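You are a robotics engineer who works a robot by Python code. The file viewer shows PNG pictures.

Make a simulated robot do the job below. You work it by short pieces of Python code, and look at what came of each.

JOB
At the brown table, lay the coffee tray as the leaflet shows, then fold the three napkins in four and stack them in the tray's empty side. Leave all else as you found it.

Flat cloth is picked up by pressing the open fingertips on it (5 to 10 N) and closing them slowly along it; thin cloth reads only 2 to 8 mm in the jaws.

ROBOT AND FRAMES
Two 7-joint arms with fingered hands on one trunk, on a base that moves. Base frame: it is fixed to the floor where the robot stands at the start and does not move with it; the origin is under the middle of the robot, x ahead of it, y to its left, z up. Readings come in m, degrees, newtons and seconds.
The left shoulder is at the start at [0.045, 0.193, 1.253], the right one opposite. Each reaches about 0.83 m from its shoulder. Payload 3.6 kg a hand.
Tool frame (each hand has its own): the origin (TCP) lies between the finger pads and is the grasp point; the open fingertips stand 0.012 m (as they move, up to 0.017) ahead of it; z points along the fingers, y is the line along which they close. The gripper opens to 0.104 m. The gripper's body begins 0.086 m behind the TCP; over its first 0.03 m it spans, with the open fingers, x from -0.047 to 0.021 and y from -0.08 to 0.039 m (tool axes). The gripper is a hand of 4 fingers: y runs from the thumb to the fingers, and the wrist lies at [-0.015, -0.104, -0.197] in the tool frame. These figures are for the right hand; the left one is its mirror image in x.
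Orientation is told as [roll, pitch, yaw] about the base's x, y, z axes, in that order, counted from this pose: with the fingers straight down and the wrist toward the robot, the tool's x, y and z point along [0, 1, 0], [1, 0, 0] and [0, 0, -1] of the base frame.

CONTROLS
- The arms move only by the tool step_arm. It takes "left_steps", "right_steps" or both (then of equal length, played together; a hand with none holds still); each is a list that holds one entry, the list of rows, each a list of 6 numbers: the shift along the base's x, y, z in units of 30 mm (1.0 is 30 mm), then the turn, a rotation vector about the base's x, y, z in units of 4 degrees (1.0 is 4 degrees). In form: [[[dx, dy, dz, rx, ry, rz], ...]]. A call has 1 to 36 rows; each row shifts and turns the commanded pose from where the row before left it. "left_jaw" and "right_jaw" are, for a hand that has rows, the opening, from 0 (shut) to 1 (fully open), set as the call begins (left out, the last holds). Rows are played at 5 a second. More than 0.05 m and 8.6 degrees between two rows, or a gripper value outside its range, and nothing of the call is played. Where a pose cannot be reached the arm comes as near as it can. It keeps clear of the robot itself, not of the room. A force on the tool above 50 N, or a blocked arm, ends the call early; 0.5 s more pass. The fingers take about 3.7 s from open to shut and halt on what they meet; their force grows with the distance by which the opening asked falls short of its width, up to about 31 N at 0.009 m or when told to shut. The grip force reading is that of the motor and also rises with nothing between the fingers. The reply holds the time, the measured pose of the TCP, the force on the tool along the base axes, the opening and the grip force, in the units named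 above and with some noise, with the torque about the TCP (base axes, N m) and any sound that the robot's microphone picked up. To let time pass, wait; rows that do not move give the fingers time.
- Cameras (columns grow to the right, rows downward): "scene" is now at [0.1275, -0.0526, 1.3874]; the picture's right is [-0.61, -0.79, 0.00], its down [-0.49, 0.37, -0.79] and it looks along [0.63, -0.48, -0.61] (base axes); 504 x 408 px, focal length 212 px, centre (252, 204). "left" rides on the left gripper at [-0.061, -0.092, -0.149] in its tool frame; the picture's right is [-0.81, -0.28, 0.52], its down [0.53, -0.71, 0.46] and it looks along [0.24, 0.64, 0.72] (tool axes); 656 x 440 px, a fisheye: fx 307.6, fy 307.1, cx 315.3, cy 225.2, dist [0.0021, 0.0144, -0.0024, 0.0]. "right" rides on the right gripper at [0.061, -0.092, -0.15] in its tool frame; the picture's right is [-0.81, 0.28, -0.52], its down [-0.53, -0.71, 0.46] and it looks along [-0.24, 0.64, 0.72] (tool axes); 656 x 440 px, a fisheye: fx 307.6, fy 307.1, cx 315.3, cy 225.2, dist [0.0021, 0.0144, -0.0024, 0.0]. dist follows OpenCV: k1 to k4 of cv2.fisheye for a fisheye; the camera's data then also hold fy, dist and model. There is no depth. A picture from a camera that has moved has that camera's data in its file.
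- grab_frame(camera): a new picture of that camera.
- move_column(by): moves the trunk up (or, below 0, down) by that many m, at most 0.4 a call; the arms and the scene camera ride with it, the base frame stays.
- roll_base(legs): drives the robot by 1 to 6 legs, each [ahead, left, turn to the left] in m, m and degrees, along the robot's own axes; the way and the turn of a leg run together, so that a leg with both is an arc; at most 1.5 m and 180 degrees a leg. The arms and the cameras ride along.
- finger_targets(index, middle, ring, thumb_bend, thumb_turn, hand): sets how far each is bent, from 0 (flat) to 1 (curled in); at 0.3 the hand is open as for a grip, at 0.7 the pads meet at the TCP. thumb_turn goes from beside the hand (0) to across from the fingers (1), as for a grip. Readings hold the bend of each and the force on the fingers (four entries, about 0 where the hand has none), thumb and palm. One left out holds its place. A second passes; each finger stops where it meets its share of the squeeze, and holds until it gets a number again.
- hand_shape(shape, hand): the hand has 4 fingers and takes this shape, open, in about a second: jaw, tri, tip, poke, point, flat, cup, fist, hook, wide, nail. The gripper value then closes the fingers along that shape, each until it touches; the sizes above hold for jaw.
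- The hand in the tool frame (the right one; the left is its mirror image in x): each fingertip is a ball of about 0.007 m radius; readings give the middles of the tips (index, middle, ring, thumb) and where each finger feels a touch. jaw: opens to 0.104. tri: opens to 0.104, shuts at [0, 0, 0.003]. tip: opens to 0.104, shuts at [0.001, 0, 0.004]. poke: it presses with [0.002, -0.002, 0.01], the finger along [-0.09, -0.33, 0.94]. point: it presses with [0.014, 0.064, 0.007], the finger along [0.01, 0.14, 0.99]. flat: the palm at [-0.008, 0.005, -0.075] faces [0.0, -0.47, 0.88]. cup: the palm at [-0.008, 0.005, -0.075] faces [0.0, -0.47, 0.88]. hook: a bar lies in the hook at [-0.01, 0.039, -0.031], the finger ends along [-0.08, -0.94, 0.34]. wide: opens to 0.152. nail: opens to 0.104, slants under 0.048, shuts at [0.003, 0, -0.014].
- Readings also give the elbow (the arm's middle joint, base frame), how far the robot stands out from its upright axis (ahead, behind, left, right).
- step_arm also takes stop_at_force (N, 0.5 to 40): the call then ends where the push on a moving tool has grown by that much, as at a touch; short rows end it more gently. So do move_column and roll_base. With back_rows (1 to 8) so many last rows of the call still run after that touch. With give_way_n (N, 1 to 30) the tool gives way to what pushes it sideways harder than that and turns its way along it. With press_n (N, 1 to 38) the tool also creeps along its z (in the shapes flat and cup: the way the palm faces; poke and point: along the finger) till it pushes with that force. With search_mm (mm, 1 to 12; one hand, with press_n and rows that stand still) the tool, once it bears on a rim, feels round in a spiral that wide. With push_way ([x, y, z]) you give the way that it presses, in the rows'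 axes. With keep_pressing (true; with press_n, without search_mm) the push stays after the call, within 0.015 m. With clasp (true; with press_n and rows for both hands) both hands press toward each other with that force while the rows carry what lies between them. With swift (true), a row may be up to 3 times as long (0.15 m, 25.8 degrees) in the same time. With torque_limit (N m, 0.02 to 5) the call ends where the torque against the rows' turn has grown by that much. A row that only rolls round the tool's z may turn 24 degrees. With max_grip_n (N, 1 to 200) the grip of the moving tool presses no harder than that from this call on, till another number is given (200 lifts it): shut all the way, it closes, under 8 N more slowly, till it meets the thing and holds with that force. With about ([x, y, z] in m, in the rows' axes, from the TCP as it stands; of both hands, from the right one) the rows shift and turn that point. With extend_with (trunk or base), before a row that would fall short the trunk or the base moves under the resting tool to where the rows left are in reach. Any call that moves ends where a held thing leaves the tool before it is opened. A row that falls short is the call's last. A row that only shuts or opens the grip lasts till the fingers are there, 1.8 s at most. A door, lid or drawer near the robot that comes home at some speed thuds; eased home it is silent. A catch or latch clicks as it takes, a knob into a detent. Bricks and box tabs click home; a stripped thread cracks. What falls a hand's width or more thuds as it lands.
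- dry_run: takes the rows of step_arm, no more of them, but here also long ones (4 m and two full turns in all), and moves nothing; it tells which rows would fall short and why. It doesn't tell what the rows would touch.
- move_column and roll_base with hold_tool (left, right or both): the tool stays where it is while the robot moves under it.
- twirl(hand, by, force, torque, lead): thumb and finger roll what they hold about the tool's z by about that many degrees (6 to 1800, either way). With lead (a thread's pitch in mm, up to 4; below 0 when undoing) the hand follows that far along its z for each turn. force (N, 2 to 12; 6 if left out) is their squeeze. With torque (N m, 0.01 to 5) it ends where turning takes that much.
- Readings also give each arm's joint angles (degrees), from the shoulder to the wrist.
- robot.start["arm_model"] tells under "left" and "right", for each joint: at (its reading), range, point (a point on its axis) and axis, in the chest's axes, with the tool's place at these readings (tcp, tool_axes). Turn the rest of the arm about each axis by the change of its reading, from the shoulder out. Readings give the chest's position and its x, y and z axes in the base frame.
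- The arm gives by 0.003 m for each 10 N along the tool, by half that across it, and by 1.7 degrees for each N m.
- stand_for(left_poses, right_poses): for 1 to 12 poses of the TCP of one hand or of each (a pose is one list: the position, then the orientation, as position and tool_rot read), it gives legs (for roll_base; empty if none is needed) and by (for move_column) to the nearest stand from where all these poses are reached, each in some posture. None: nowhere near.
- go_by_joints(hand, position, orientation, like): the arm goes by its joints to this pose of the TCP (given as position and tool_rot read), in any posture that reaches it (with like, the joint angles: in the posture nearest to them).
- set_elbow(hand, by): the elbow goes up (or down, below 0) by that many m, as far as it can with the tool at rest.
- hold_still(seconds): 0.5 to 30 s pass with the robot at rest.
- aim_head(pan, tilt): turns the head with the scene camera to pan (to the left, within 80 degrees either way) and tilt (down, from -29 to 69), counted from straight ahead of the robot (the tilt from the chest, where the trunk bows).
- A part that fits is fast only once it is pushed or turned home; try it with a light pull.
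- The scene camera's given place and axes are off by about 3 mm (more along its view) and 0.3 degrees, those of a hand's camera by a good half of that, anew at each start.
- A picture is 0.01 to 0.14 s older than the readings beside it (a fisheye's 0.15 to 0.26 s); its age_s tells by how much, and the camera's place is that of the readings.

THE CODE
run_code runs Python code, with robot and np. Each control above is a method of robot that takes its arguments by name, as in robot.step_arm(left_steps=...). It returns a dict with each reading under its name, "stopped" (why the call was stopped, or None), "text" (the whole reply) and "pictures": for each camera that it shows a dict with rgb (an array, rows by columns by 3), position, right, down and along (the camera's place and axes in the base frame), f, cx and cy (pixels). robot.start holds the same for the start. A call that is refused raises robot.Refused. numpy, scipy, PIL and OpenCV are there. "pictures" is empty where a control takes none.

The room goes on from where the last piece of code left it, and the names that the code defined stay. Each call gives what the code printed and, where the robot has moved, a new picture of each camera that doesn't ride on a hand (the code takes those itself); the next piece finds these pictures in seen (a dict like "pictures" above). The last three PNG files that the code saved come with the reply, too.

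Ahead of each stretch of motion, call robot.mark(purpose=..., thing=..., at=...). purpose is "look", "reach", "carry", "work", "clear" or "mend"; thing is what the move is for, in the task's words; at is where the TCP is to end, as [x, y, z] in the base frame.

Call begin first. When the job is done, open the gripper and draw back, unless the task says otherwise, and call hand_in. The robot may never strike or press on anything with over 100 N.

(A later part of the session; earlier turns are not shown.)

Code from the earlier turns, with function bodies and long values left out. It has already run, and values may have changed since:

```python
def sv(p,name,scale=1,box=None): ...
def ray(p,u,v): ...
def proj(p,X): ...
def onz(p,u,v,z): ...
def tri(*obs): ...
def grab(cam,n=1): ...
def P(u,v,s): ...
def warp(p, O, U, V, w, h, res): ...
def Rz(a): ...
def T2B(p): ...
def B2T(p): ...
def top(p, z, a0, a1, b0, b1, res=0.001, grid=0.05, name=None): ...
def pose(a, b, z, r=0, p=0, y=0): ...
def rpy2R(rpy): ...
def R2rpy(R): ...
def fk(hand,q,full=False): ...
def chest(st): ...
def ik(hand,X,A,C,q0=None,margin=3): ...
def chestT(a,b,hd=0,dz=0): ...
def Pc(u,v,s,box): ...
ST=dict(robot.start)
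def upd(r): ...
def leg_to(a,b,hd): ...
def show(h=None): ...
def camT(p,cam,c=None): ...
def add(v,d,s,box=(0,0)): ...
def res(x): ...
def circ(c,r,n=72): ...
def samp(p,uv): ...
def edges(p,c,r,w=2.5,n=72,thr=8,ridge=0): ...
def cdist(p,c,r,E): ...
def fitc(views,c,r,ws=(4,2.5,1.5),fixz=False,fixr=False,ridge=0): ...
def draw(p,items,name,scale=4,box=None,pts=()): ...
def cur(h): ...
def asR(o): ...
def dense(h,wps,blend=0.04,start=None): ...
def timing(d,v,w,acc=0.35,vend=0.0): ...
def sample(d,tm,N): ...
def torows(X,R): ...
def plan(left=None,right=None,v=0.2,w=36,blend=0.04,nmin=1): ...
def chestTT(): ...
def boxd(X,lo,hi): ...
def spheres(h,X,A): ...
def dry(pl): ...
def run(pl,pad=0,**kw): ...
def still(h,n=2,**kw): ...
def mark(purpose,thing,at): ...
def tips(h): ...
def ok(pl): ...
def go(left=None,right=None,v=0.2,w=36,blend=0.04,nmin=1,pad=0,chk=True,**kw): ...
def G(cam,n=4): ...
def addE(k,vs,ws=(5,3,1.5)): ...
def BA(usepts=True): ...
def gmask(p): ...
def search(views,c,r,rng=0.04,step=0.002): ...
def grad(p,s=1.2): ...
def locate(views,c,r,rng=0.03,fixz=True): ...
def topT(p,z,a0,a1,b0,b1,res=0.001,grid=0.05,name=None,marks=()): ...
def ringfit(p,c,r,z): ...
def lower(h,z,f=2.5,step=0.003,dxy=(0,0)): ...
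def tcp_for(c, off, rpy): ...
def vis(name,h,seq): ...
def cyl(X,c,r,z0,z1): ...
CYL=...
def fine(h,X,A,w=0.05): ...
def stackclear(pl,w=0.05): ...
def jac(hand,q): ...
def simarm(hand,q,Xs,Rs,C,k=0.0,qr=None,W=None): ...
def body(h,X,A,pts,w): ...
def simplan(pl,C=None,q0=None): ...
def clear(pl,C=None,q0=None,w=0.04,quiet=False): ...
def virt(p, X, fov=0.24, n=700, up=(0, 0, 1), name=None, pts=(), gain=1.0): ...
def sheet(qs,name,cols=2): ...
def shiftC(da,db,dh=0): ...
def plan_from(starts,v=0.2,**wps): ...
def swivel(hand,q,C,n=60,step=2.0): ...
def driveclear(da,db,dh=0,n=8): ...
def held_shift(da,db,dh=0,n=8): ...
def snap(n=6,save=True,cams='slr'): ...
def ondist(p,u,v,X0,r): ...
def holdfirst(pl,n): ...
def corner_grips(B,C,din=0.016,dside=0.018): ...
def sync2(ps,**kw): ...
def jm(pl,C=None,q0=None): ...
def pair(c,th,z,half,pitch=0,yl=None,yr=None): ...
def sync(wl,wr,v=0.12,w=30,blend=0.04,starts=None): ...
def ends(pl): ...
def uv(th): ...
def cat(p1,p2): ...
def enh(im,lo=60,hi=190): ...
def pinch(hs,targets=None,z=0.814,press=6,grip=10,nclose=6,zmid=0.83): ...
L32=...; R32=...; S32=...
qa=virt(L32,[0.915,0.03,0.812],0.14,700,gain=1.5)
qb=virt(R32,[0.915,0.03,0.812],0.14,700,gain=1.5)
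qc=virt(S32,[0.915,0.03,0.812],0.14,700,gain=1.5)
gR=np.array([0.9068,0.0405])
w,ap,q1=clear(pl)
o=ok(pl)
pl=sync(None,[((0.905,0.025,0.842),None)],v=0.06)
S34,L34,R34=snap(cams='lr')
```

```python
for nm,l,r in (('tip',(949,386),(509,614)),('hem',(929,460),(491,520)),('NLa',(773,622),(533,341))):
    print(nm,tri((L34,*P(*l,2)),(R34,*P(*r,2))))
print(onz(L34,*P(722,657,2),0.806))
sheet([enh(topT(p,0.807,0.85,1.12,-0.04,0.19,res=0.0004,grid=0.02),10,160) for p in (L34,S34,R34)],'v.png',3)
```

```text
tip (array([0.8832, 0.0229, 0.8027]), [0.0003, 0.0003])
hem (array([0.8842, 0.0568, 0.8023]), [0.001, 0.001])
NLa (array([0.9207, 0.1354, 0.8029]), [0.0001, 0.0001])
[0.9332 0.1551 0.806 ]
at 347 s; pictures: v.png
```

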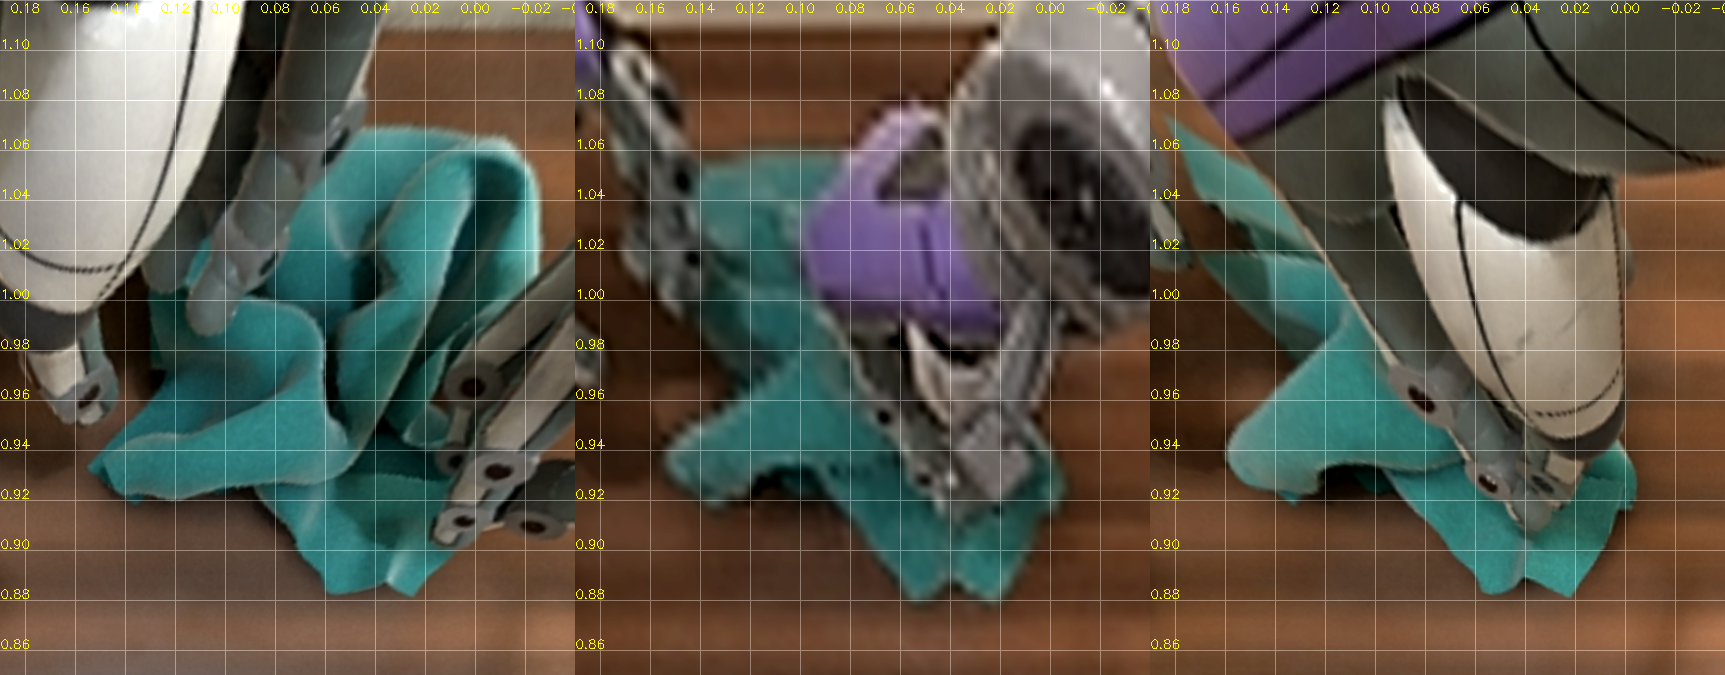

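```python
gR=np.array([0.903,0.049])
pl=sync([((0.935,0.165,0.875),(0,0,-38))],[((*gR,0.838),(0,0,70))],v=0.08,w=20)
w,ap,q1=clear(pl); o=ok(pl); print(w,ap,o,jm(pl))
E=ends(pl); p2=sync([(E['left'][0],None)],[((*gR,0.808),None)],starts=E); clear(p2,q0=q1); o2=ok(cat(pl,p2))
def pinch(hs,targets=None,z=0.8135,press=8,grip=20,nclose=8,zmid=0.83,npre=3):
    wp={}
    for h in hs:
        g=cur(h)[0][:2] if not targets else targets[h]
        wp[h]=[((*g,min(zmid,cur(h)[0][2])),None),((*g,z),None)]
    run(sync(wp.get('left'),wp.get('right'),v=0.06,blend=0.01))
    H='both' if len(hs)==2 else hs[0]
    still(H,npre,press_n=press)
    for h in hs: print(h,'pressed',ST[h+'_force'] if h+'_force' in ST else '', tips(h).round(3).tolist())
    still(H,nclose,press_n=press,max_grip_n=grip,**{h+'_jaw':0 for h in hs}); show(None if len(hs)==2 else hs[0])
    for h in hs: print(h,((tips(h)-cur(h)[0])@cur(h)[1]).round(4).tolist())
if w>0.02 and ap>0.004 and o and o2:
    mark('mend','teal napkin',(*gR,0.812))
    run(pl,right_jaw=0.36)
    pinch(['right'],{'right':gR})
    S35,L35,R35=snap(cams='lr')
```

```text
left 6 rows; near: {} jmargin 46 (j6 row 0) end el [0.57 0.25 1.04] q [ 52.  33. -18.  74.  57. -69. -34.]
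right 6 rows; near: {} jmargin 20 (j2 row 6) end el [ 0.68 -0.25  1.11] q [ 79.  -3. -78.  45.  77. -45. -31.]
arms apart 0.029 (6, 'fing', 'fing')
0.045 0.028525812183103107 True {'left': 46.0, 'right': 20.0}
left 3 rows; near: {} jmargin 46 (j6 row 1) end el [0.57 0.25 1.04] q [ 52.  33. -18.  74.  57. -69. -34.]
right 3 rows; near: {} jmargin 16 (j2 row 3) end el [ 0.67 -0.23  1.1 ] q [ 77.  -7. -76.  36.  80. -43. -38.]
arms apart 0.028 (1, 'fing', 'fing')
["left joints allow a turn about the tool's z of: [50.0, -160.0]", "right joints allow a turn about the tool's z of: [90.0, -10.0]"]
["right joints allow a turn about the tool's z of: [0.0, 0.0]"]
['left_mean force: [0.34, -0.45, -0.1]', 'right_mean force: [-0.74, -0.22, 6.61]', "right joints allow a turn about the tool's z of: [0.0, 0.0]"] None
right pressed  [[0.905, 0.078, 0.809], [0.921, 0.07, 0.809], [0.925, 0.036, 0.868], [0.894, 0.025, 0.809]]
['left_mean force: [0.38, -0.42, -0.08]', 'right_mean force: [0.88, 0.3, 8.63]', 'right_touch: [[0.0053, 0.0111, 0.0129], -, -, -]', "right joints allow a turn about the tool's z of: [0.0, 0.0]"] None
right T [0.9041 0.0506 0.8115] [ 0.  -0.3 69.6] w 0.0075 gf 20.0 F [1.  0.5 7.4] ff [3.3, 0.1, 0.0, 0.1, 0.0, 0.0] el [ 0.671 -0.228  1.102] q [78.2, -6.8, -79.4, 36.7, 82.6, -41.5, -37.3]
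base [ 0.3608 -0.1023] 0.0 chest [ 0.3854 -0.1006  1.2605] t 353.4 stop None
right [[0.0094, 0.0095, 0.0041], [-0.0105, 0.0055, 0.0008], [-0.0251, -0.0037, -0.0662], [0.003, -0.0039, -0.0001]]
at 353 s; pictures: scene, l.png, r.png
```

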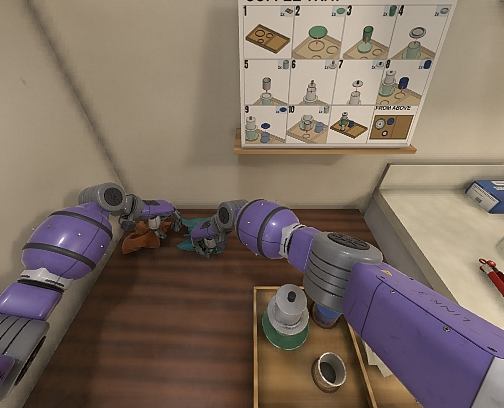

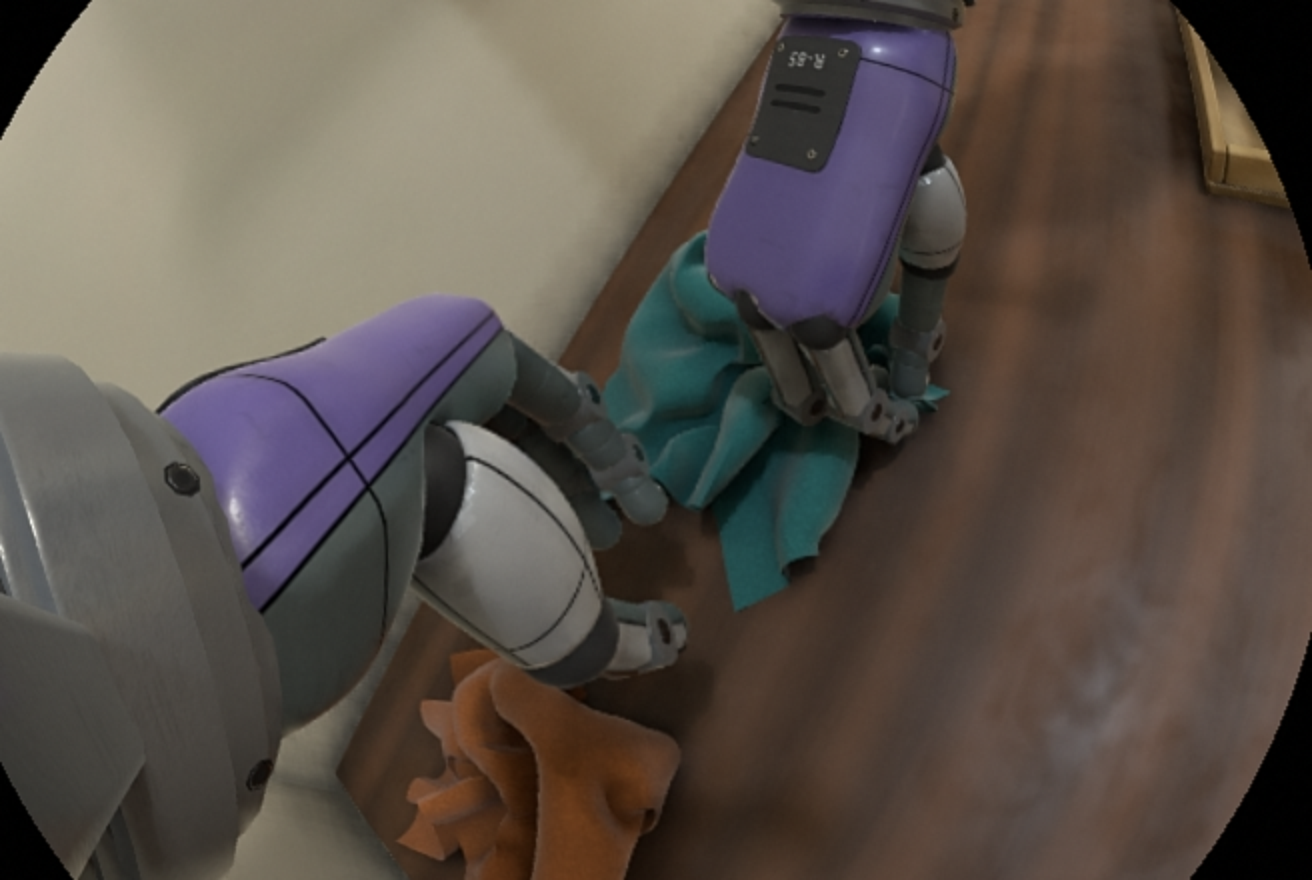

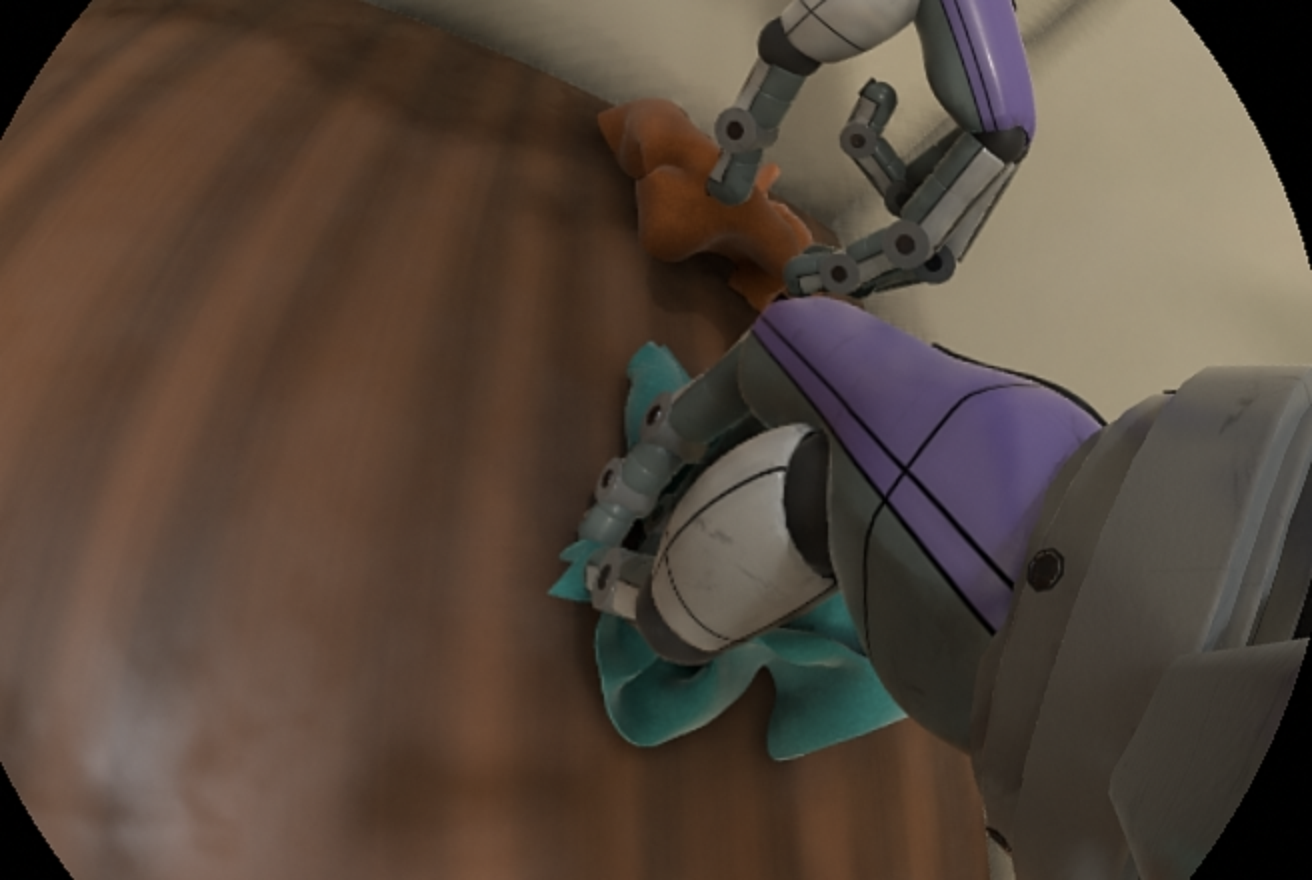

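```python
pl=sync(None,[((0.902,0.04,0.835),None),((0.895,-0.035,0.845),(0,0,45))],v=0.08)
w,ap,q1=clear(pl); o=ok(pl); print(w,ap,o,jm(pl))
if w>0.02 and ap>0.004 and o:
    mark('work','teal napkin',(0.895,-0.035,0.845))
    run(pl,pad=3); show('right')
    S36,L36,R36=snap(cams='lr')
    sheet([enh(topT(p,0.804,0.85,1.12,-0.06,0.19,res=0.0004,grid=0.02),10,160) for p in (L36,S36,R36)],'v.png',3)
```

```text
right 8 rows; near: {} jmargin 16 (j2 row 0) end el [ 0.67 -0.35  1.11] q [ 80.  16. -85.  76.  50. -45.  23.]
arms apart 0.03 (0, 'fing', 'fing')
0.049 0.02955275099165209 True {'right': 16.0}
['left_mean force: [-0.07, -0.3, -0.13]', 'right_mean force: [0.17, -0.04, 0.15]', "right joints allow a turn about the tool's z of: [110.0, -60.0]"]
right T [ 0.8946 -0.0364  0.8407] [-0.1  0.1 45.6] w 0.0023 gf 20.5 F [0.2 0.3 0.1] ff [0.0, 0.1, 0.0, 0.1, 0.0, 0.0] el [ 0.674 -0.354  1.105] q [79.5, 16.4, -85.9, 75.9, 50.1, -44.0, 22.1]
base [ 0.3608 -0.1023] 0.0 chest [ 0.3856 -0.1004  1.2609] t 355.6 stop None
at 356 s; pictures: scene, l.png, r.png, v.png
```

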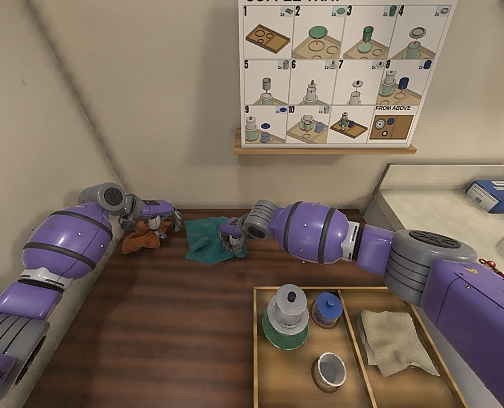

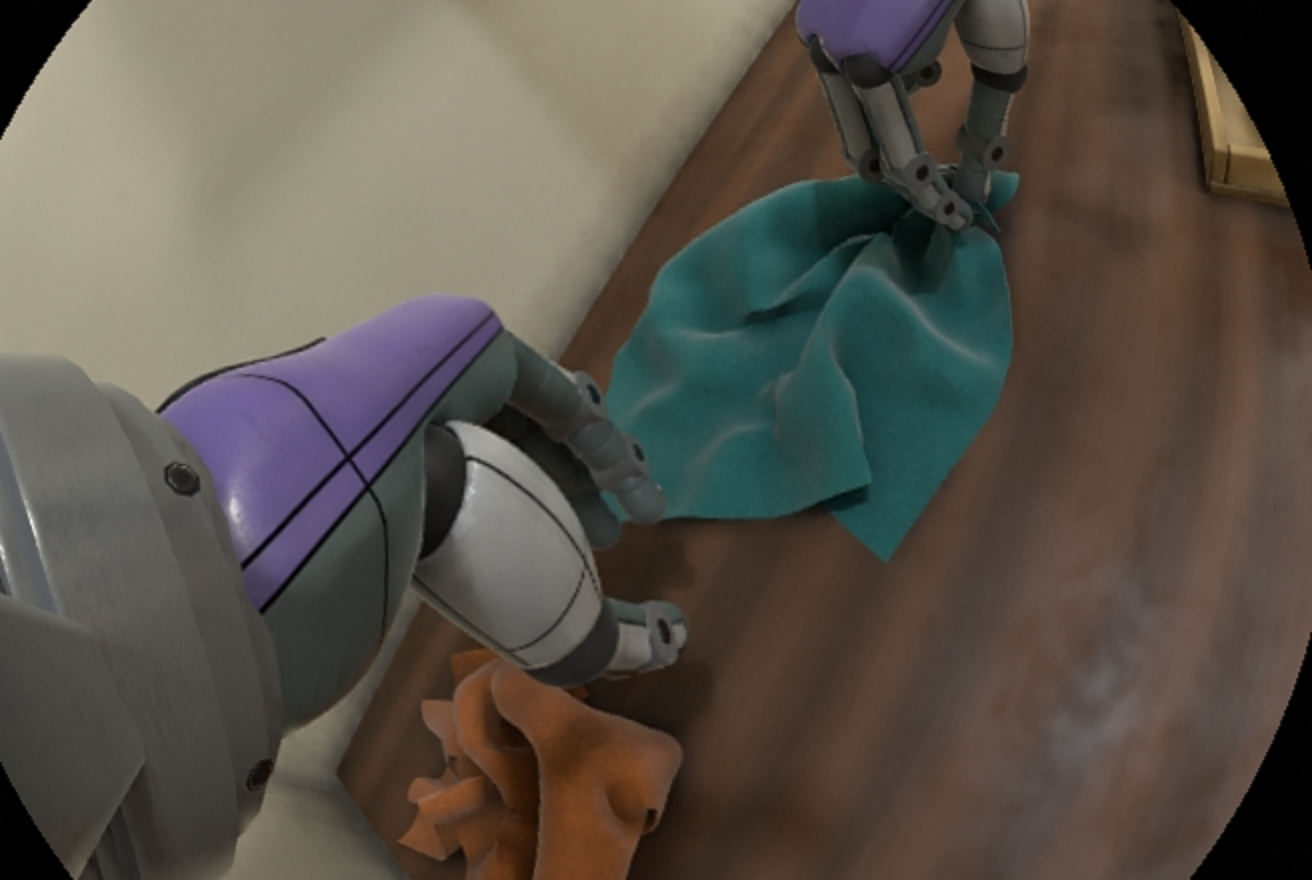

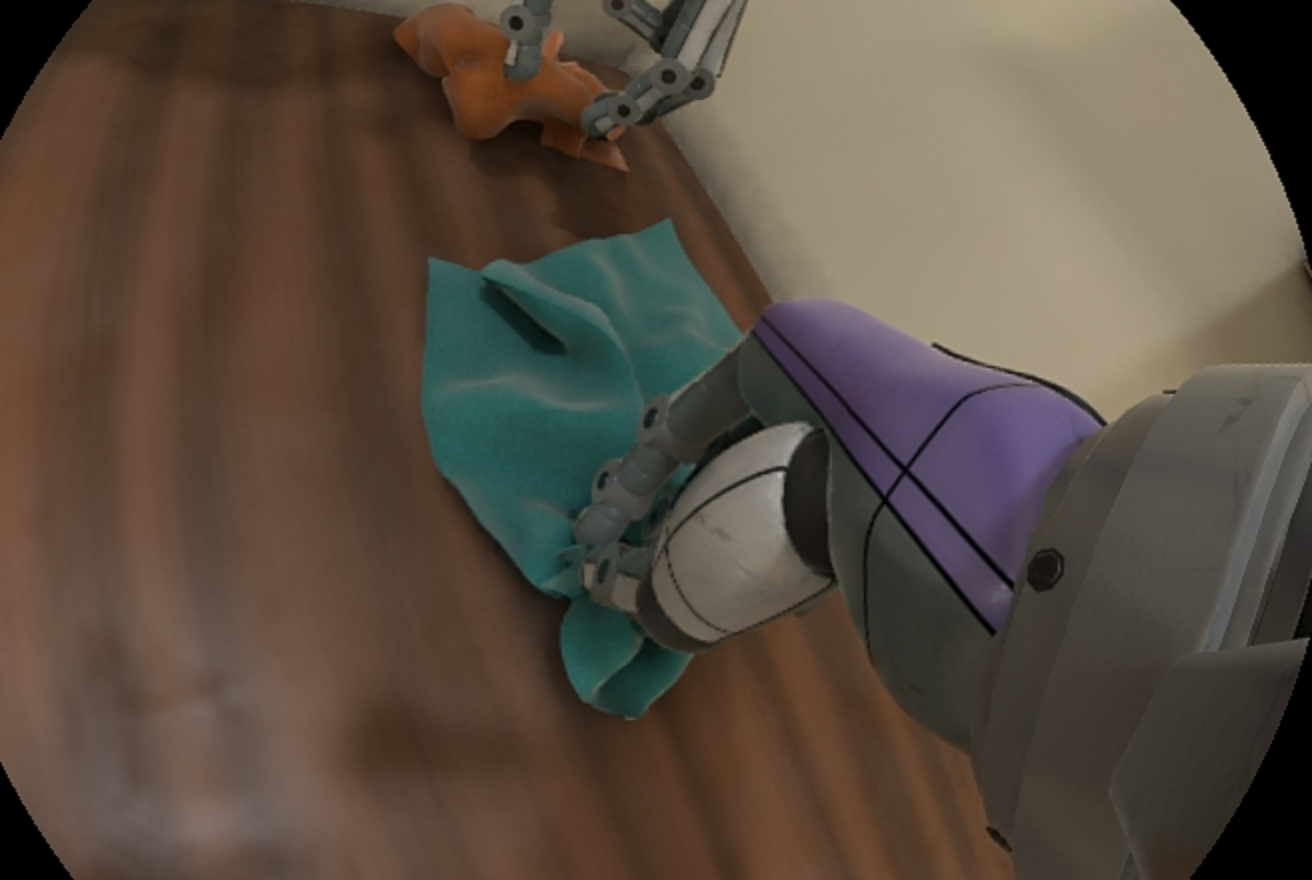

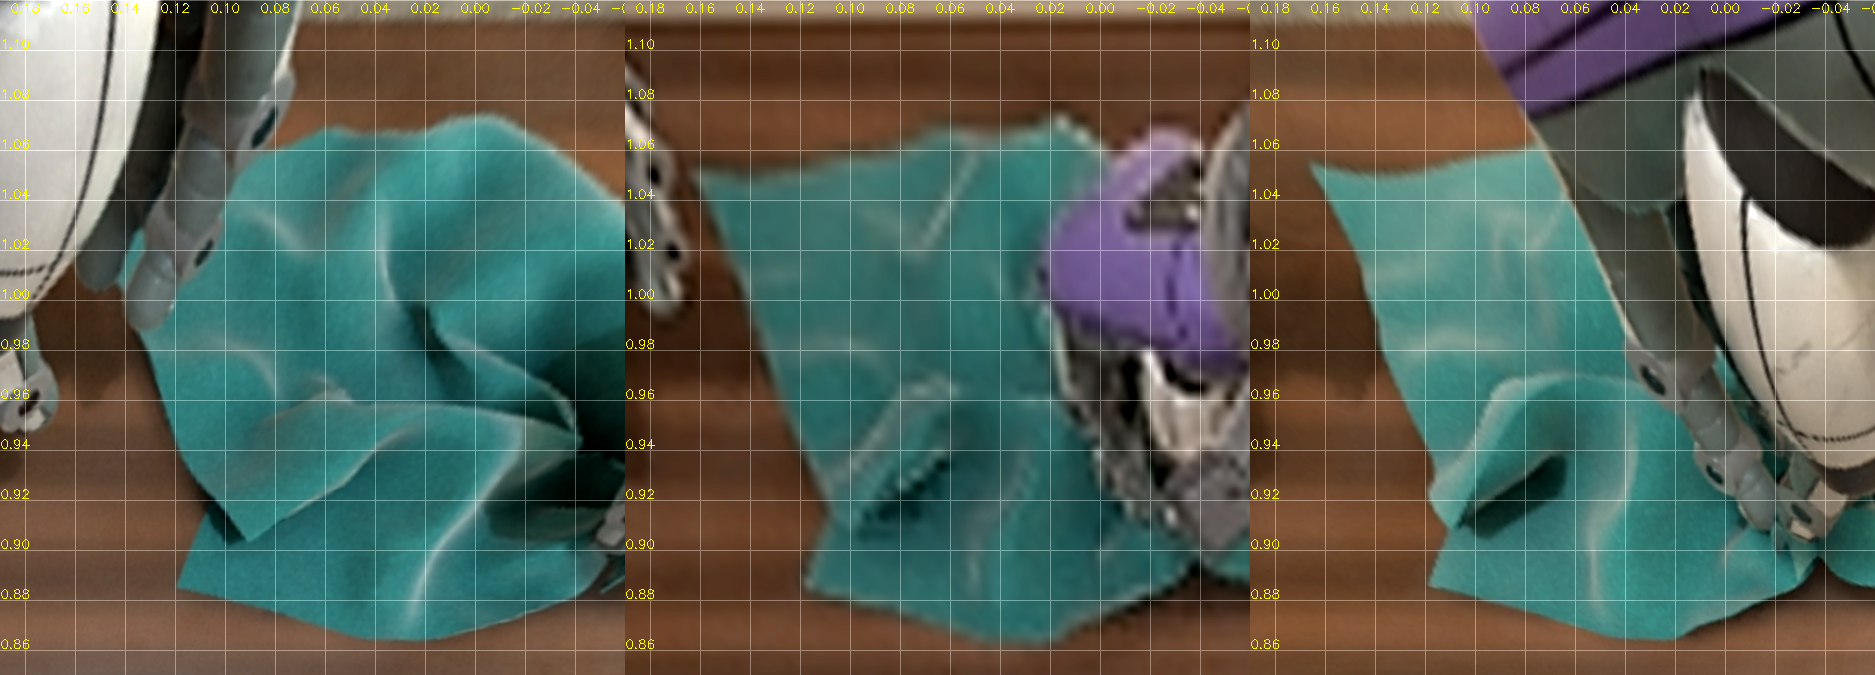

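```python
pl=sync([((0.90,0.18,0.89),(0,0,-20)),((0.85,0.185,0.89),(0,0,0))],[((0.82,0.025,0.85),(0,0,45)),((0.665,0.04,0.835),(0,0,42))],v=0.13,blend=0.06)
w,ap,q1=clear(pl); o=ok(pl); print(w,ap,o,jm(pl))
if w>0.02 and ap>0.01 and o:
    mark('carry','teal napkin',(0.565,0.04,0.835))
    run(pl); upd(robot.roll_base(legs=[leg_to(0.259,-0.104,0)])); show()
    S37,L37,R37=snap(cams='sl')
    sheet([enh(topT(p,0.804,0.52,0.86,-0.10,0.26,res=0.0006,grid=0.05),10,160) for p in (L37,S37,R37)],'v.png',3)
```

```text
left 12 rows; near: {} jmargin 35 (j4 row 12) end el [0.48 0.27 1.01] q [ 29.  36.  -8. 109.  28. -75.  18.]
right 12 rows; near: {'set': (0.023, 8, 'fore')} jmargin 33 (j4 row 12) end el [ 0.62 -0.33  1.03] q [ 63.  12. -93. 111.  12. -74.  60.]
0.023 0.09150733015898416 True {'left': 35.0, 'right': 33.0}
["left joints allow a turn about the tool's z of: [190.0, -90.0]", "right joints allow a turn about the tool's z of: [70.0, -140.0]"]
left T [0.7491 0.1835 0.8897] [ 0.1 -0.1 -0.2] w 0.0273 gf 0.0 F [ 0.7 -0.1 -0.1] ff [0.1, 0.0, 0.0, 0.0, 0.0, 0.0] el [0.375 0.268 1.006] q [28.7, 35.3, -7.5, 109.5, 27.7, -75.5, 17.5]
right T [0.5637 0.0388 0.8351] [ 0.   0.2 41.7] w 0.0023 gf 20.0 F [0.3 0.  0.1] ff [0.0, 0.0, 0.0, 0.1, 0.0, 0.0] el [ 0.522 -0.33   1.033] q [64.2, 11.8, -93.9, 111.3, 12.7, -74.8, 60.9]
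base [ 0.2587 -0.1005] 0.0 chest [ 0.285  -0.1017  1.2604] t 360.2 stop None
at 360 s; pictures: scene, s.png, l.png, v.png
```

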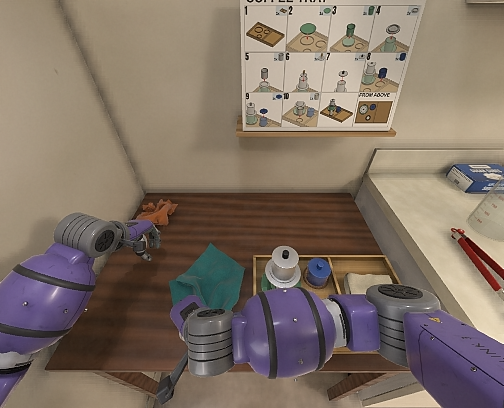

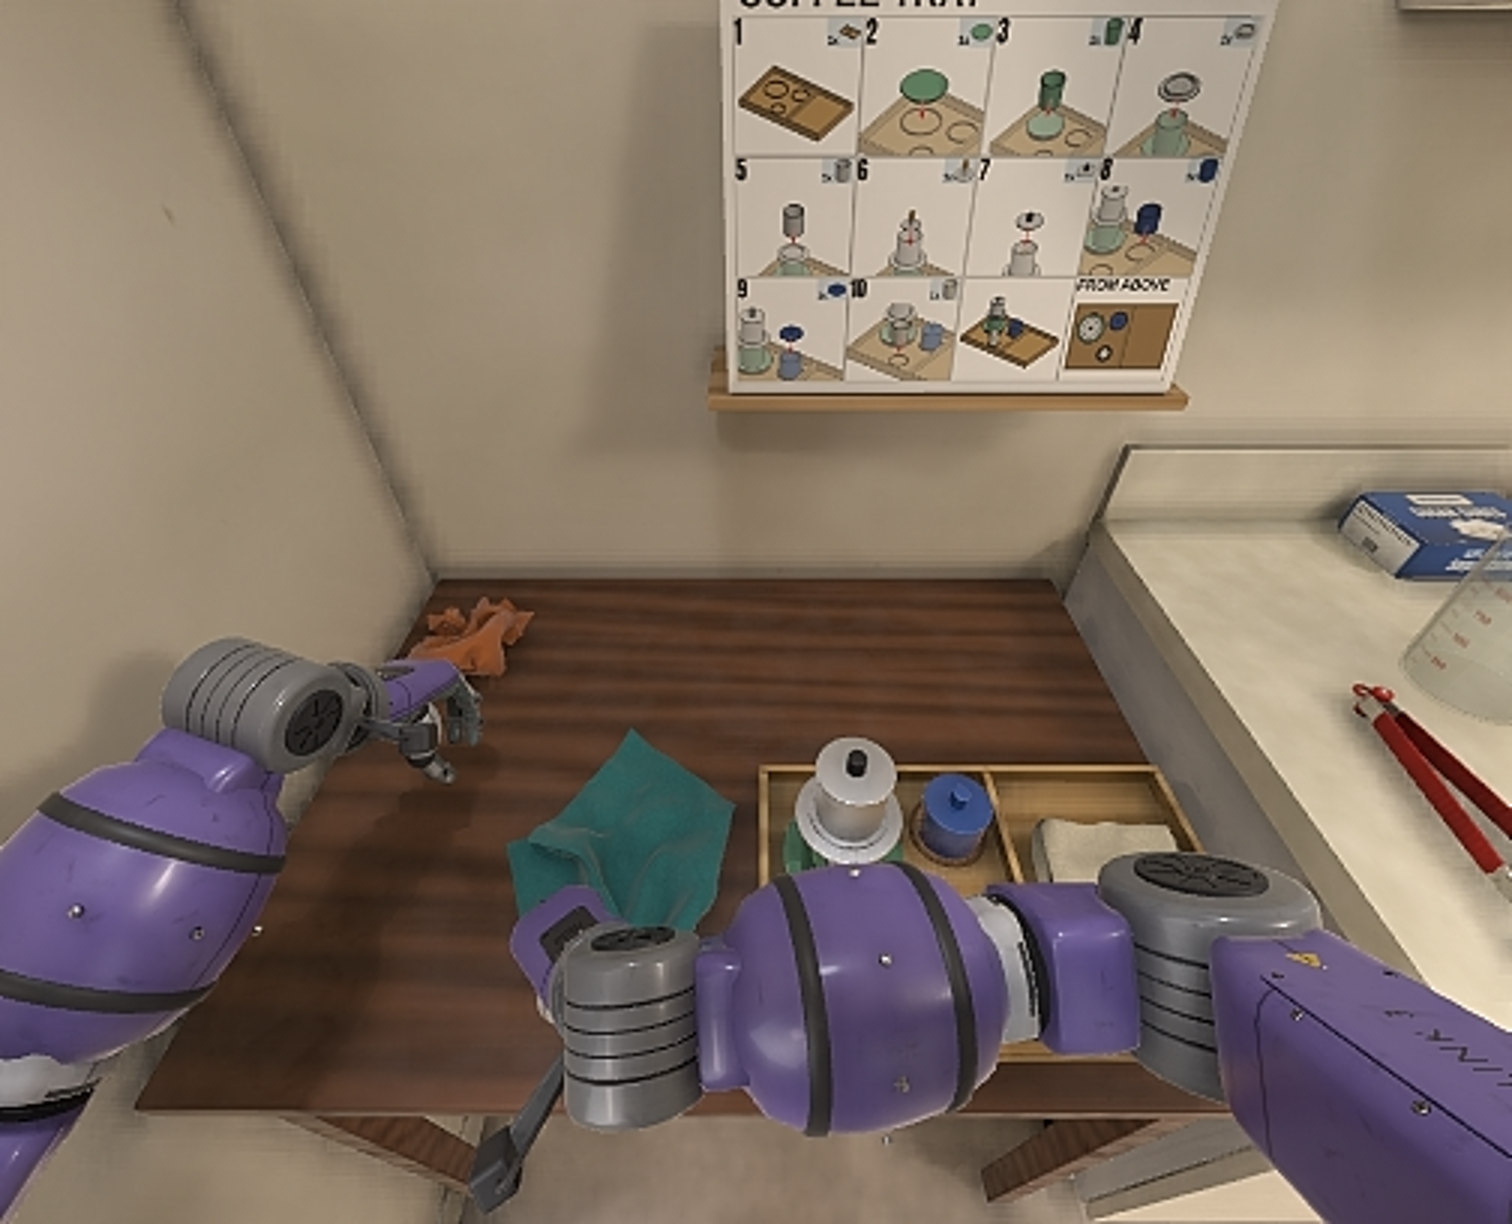

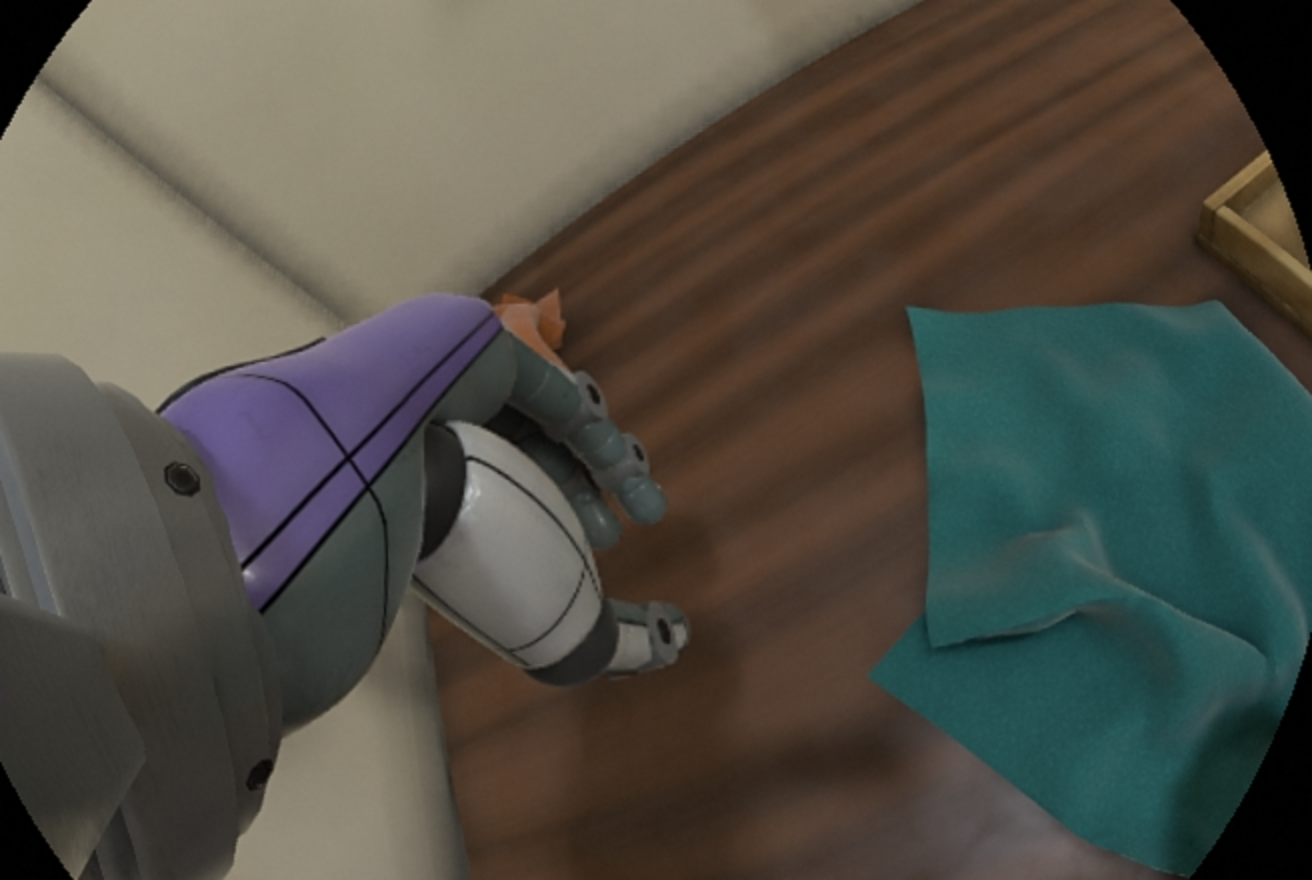

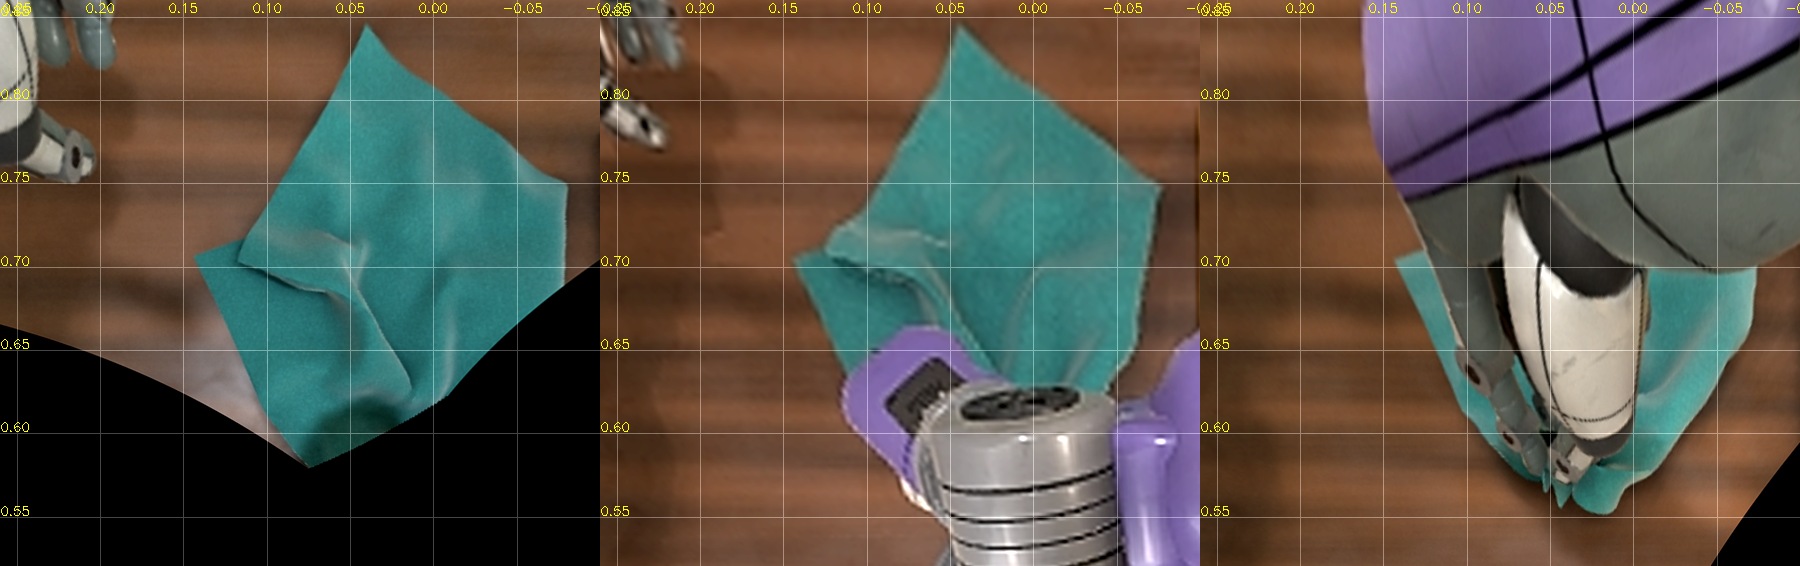

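```python
C_=onz(L37,*P(907,306,2),0.803); D_=onz(L37,*P(870,677,2),0.803); print(C_,D_,CYL)
for yw in (62,50,40):
    g=np.array([0.816,0.035])
    pl=sync(None,[((0.57,0.04,0.89),None),((0.72,0.04,0.90),(0,0,yw)),((*g,0.85),None),((*g,0.812),None),((0.84,-0.02,0.85),(0,0,yw-20))],v=0.15)
    print(yw); clear(pl)
```

```text
[0.846  0.0398 0.803 ] [0.7055 0.1434 0.803 ] [((0.692, -0.178), 0.047, 0.88, 0.895), ((0.692, -0.178), 0.033, 0.8, 0.955), ((0.692, -0.178), 0.009, 0.8, 0.972), ((0.69, -0.179), 0.057, 0.8, 0.826), ((0.717, -0.284), 0.032, 0.8, 0.864), ((0.717, -0.284), 0.009, 0.8, 0.882), ((0.593, -0.2567), 0.028, 0.8, 0.868)]
62
right 17 rows; near: {'set': (0.027, 14, 'fore')} jmargin 21 (j2 row 13) end el [ 0.59 -0.31  1.12] q [ 84.   8. -87.  61.  57. -41.  18.]
arms apart 0.039 (5, 'hand', 'hand')
50
right 17 rows; near: {'set': (0.025, 14, 'fore')} jmargin 23 (j2 row 13) end el [ 0.58 -0.31  1.11] q [ 80.   8. -82.  64.  41. -49.  36.]
arms apart 0.039 (5, 'hand', 'hand')
40
right 17 rows; near: {'set': (0.027, 14, 'fore')} jmargin 23 (j2 row 13) end el [ 0.57 -0.3   1.1 ] q [ 78.   6. -79.  65.  32. -56.  47.]
arms apart 0.038 (9, 'hand', 'hand')
at 360 s; pictures: none, as the robot has not moved
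```

```python
gR=np.array([0.8165,0.0355]); gL=np.array([0.697,0.124])
pl=sync([((0.745,0.183,0.89),None),((0.70,0.18,0.88),(0,0,10)),((0.69,0.165,0.868),(0,0,18))],[((0.566,0.04,0.885),None),((0.72,0.02,0.895),(0,0,52)),((*gR,0.845),(0,0,58))],v=0.17,blend=0.05)
pl=holdfirst(pl,5)
w,ap,q1=clear(pl); o=ok(pl); print(w,ap,o,jm(pl))
if w>0.02 and ap>0.015 and o:
    mark('reach','teal napkin',(*gR,0.812))
    run(pl,pad=2,right_jaw=0.29,left_jaw=0.27); show()
    S38,L38,R38=snap(cams='lr')
    sheet([enh(topT(p,0.804,0.52,0.88,-0.12,0.22,res=0.0006,grid=0.05,marks=[gR,gL]),10,160) for p in (L38,S38,R38)],'v.png',3)
```

```text
left 16 rows; near: {} jmargin 22 (j4 row 16) end el [0.33 0.24 0.98] q [ 17.  28.  -7. 122.   8. -83.  36.]
right 16 rows; near: {} jmargin 23 (j2 row 16) end el [ 0.58 -0.27  1.12] q [ 82.   0. -84.  52.  70. -41.  -8.]
arms apart 0.04 (9, 'hand', 'hand')
0.046 0.04023651696471998 True {'left': 22.0, 'right': 23.0}
['left_mean force: [0.36, -0.12, -0.09]', 'right_mean force: [0.31, -0.06, 0.05]', "left joints allow a turn about the tool's z of: [230.0, -110.0]", "right joints allow a turn about the tool's z of: [80.0, -20.0]"]
left T [0.6891 0.165  0.8679] [-0.2 -0.1 18. ] w 0.0281 gf 0.0 F [ 0.3  0.1 -0.1] ff [0.0, 0.0, 0.0, 0.0, 0.0, 0.1] el [0.322 0.235 0.977] q [17.1, 28.1, -6.9, 121.6, 7.5, -83.0, 36.3]
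right T [0.8163 0.0354 0.8454] [ 0.1  0.1 57.8] w 0.0307 gf 0.1 F [0.3 0.  0. ] ff [0.0, 0.0, 0.1, 0.0, 0.0, 0.1] el [ 0.58  -0.265  1.112] q [81.0, -0.2, -81.7, 51.0, 68.4, -42.2, -8.8]
base [ 0.2584 -0.1005] 0.0 chest [ 0.284  -0.1018  1.2609] t 364.7 stop None
at 365 s; pictures: scene, l.png, r.png, v.png
```

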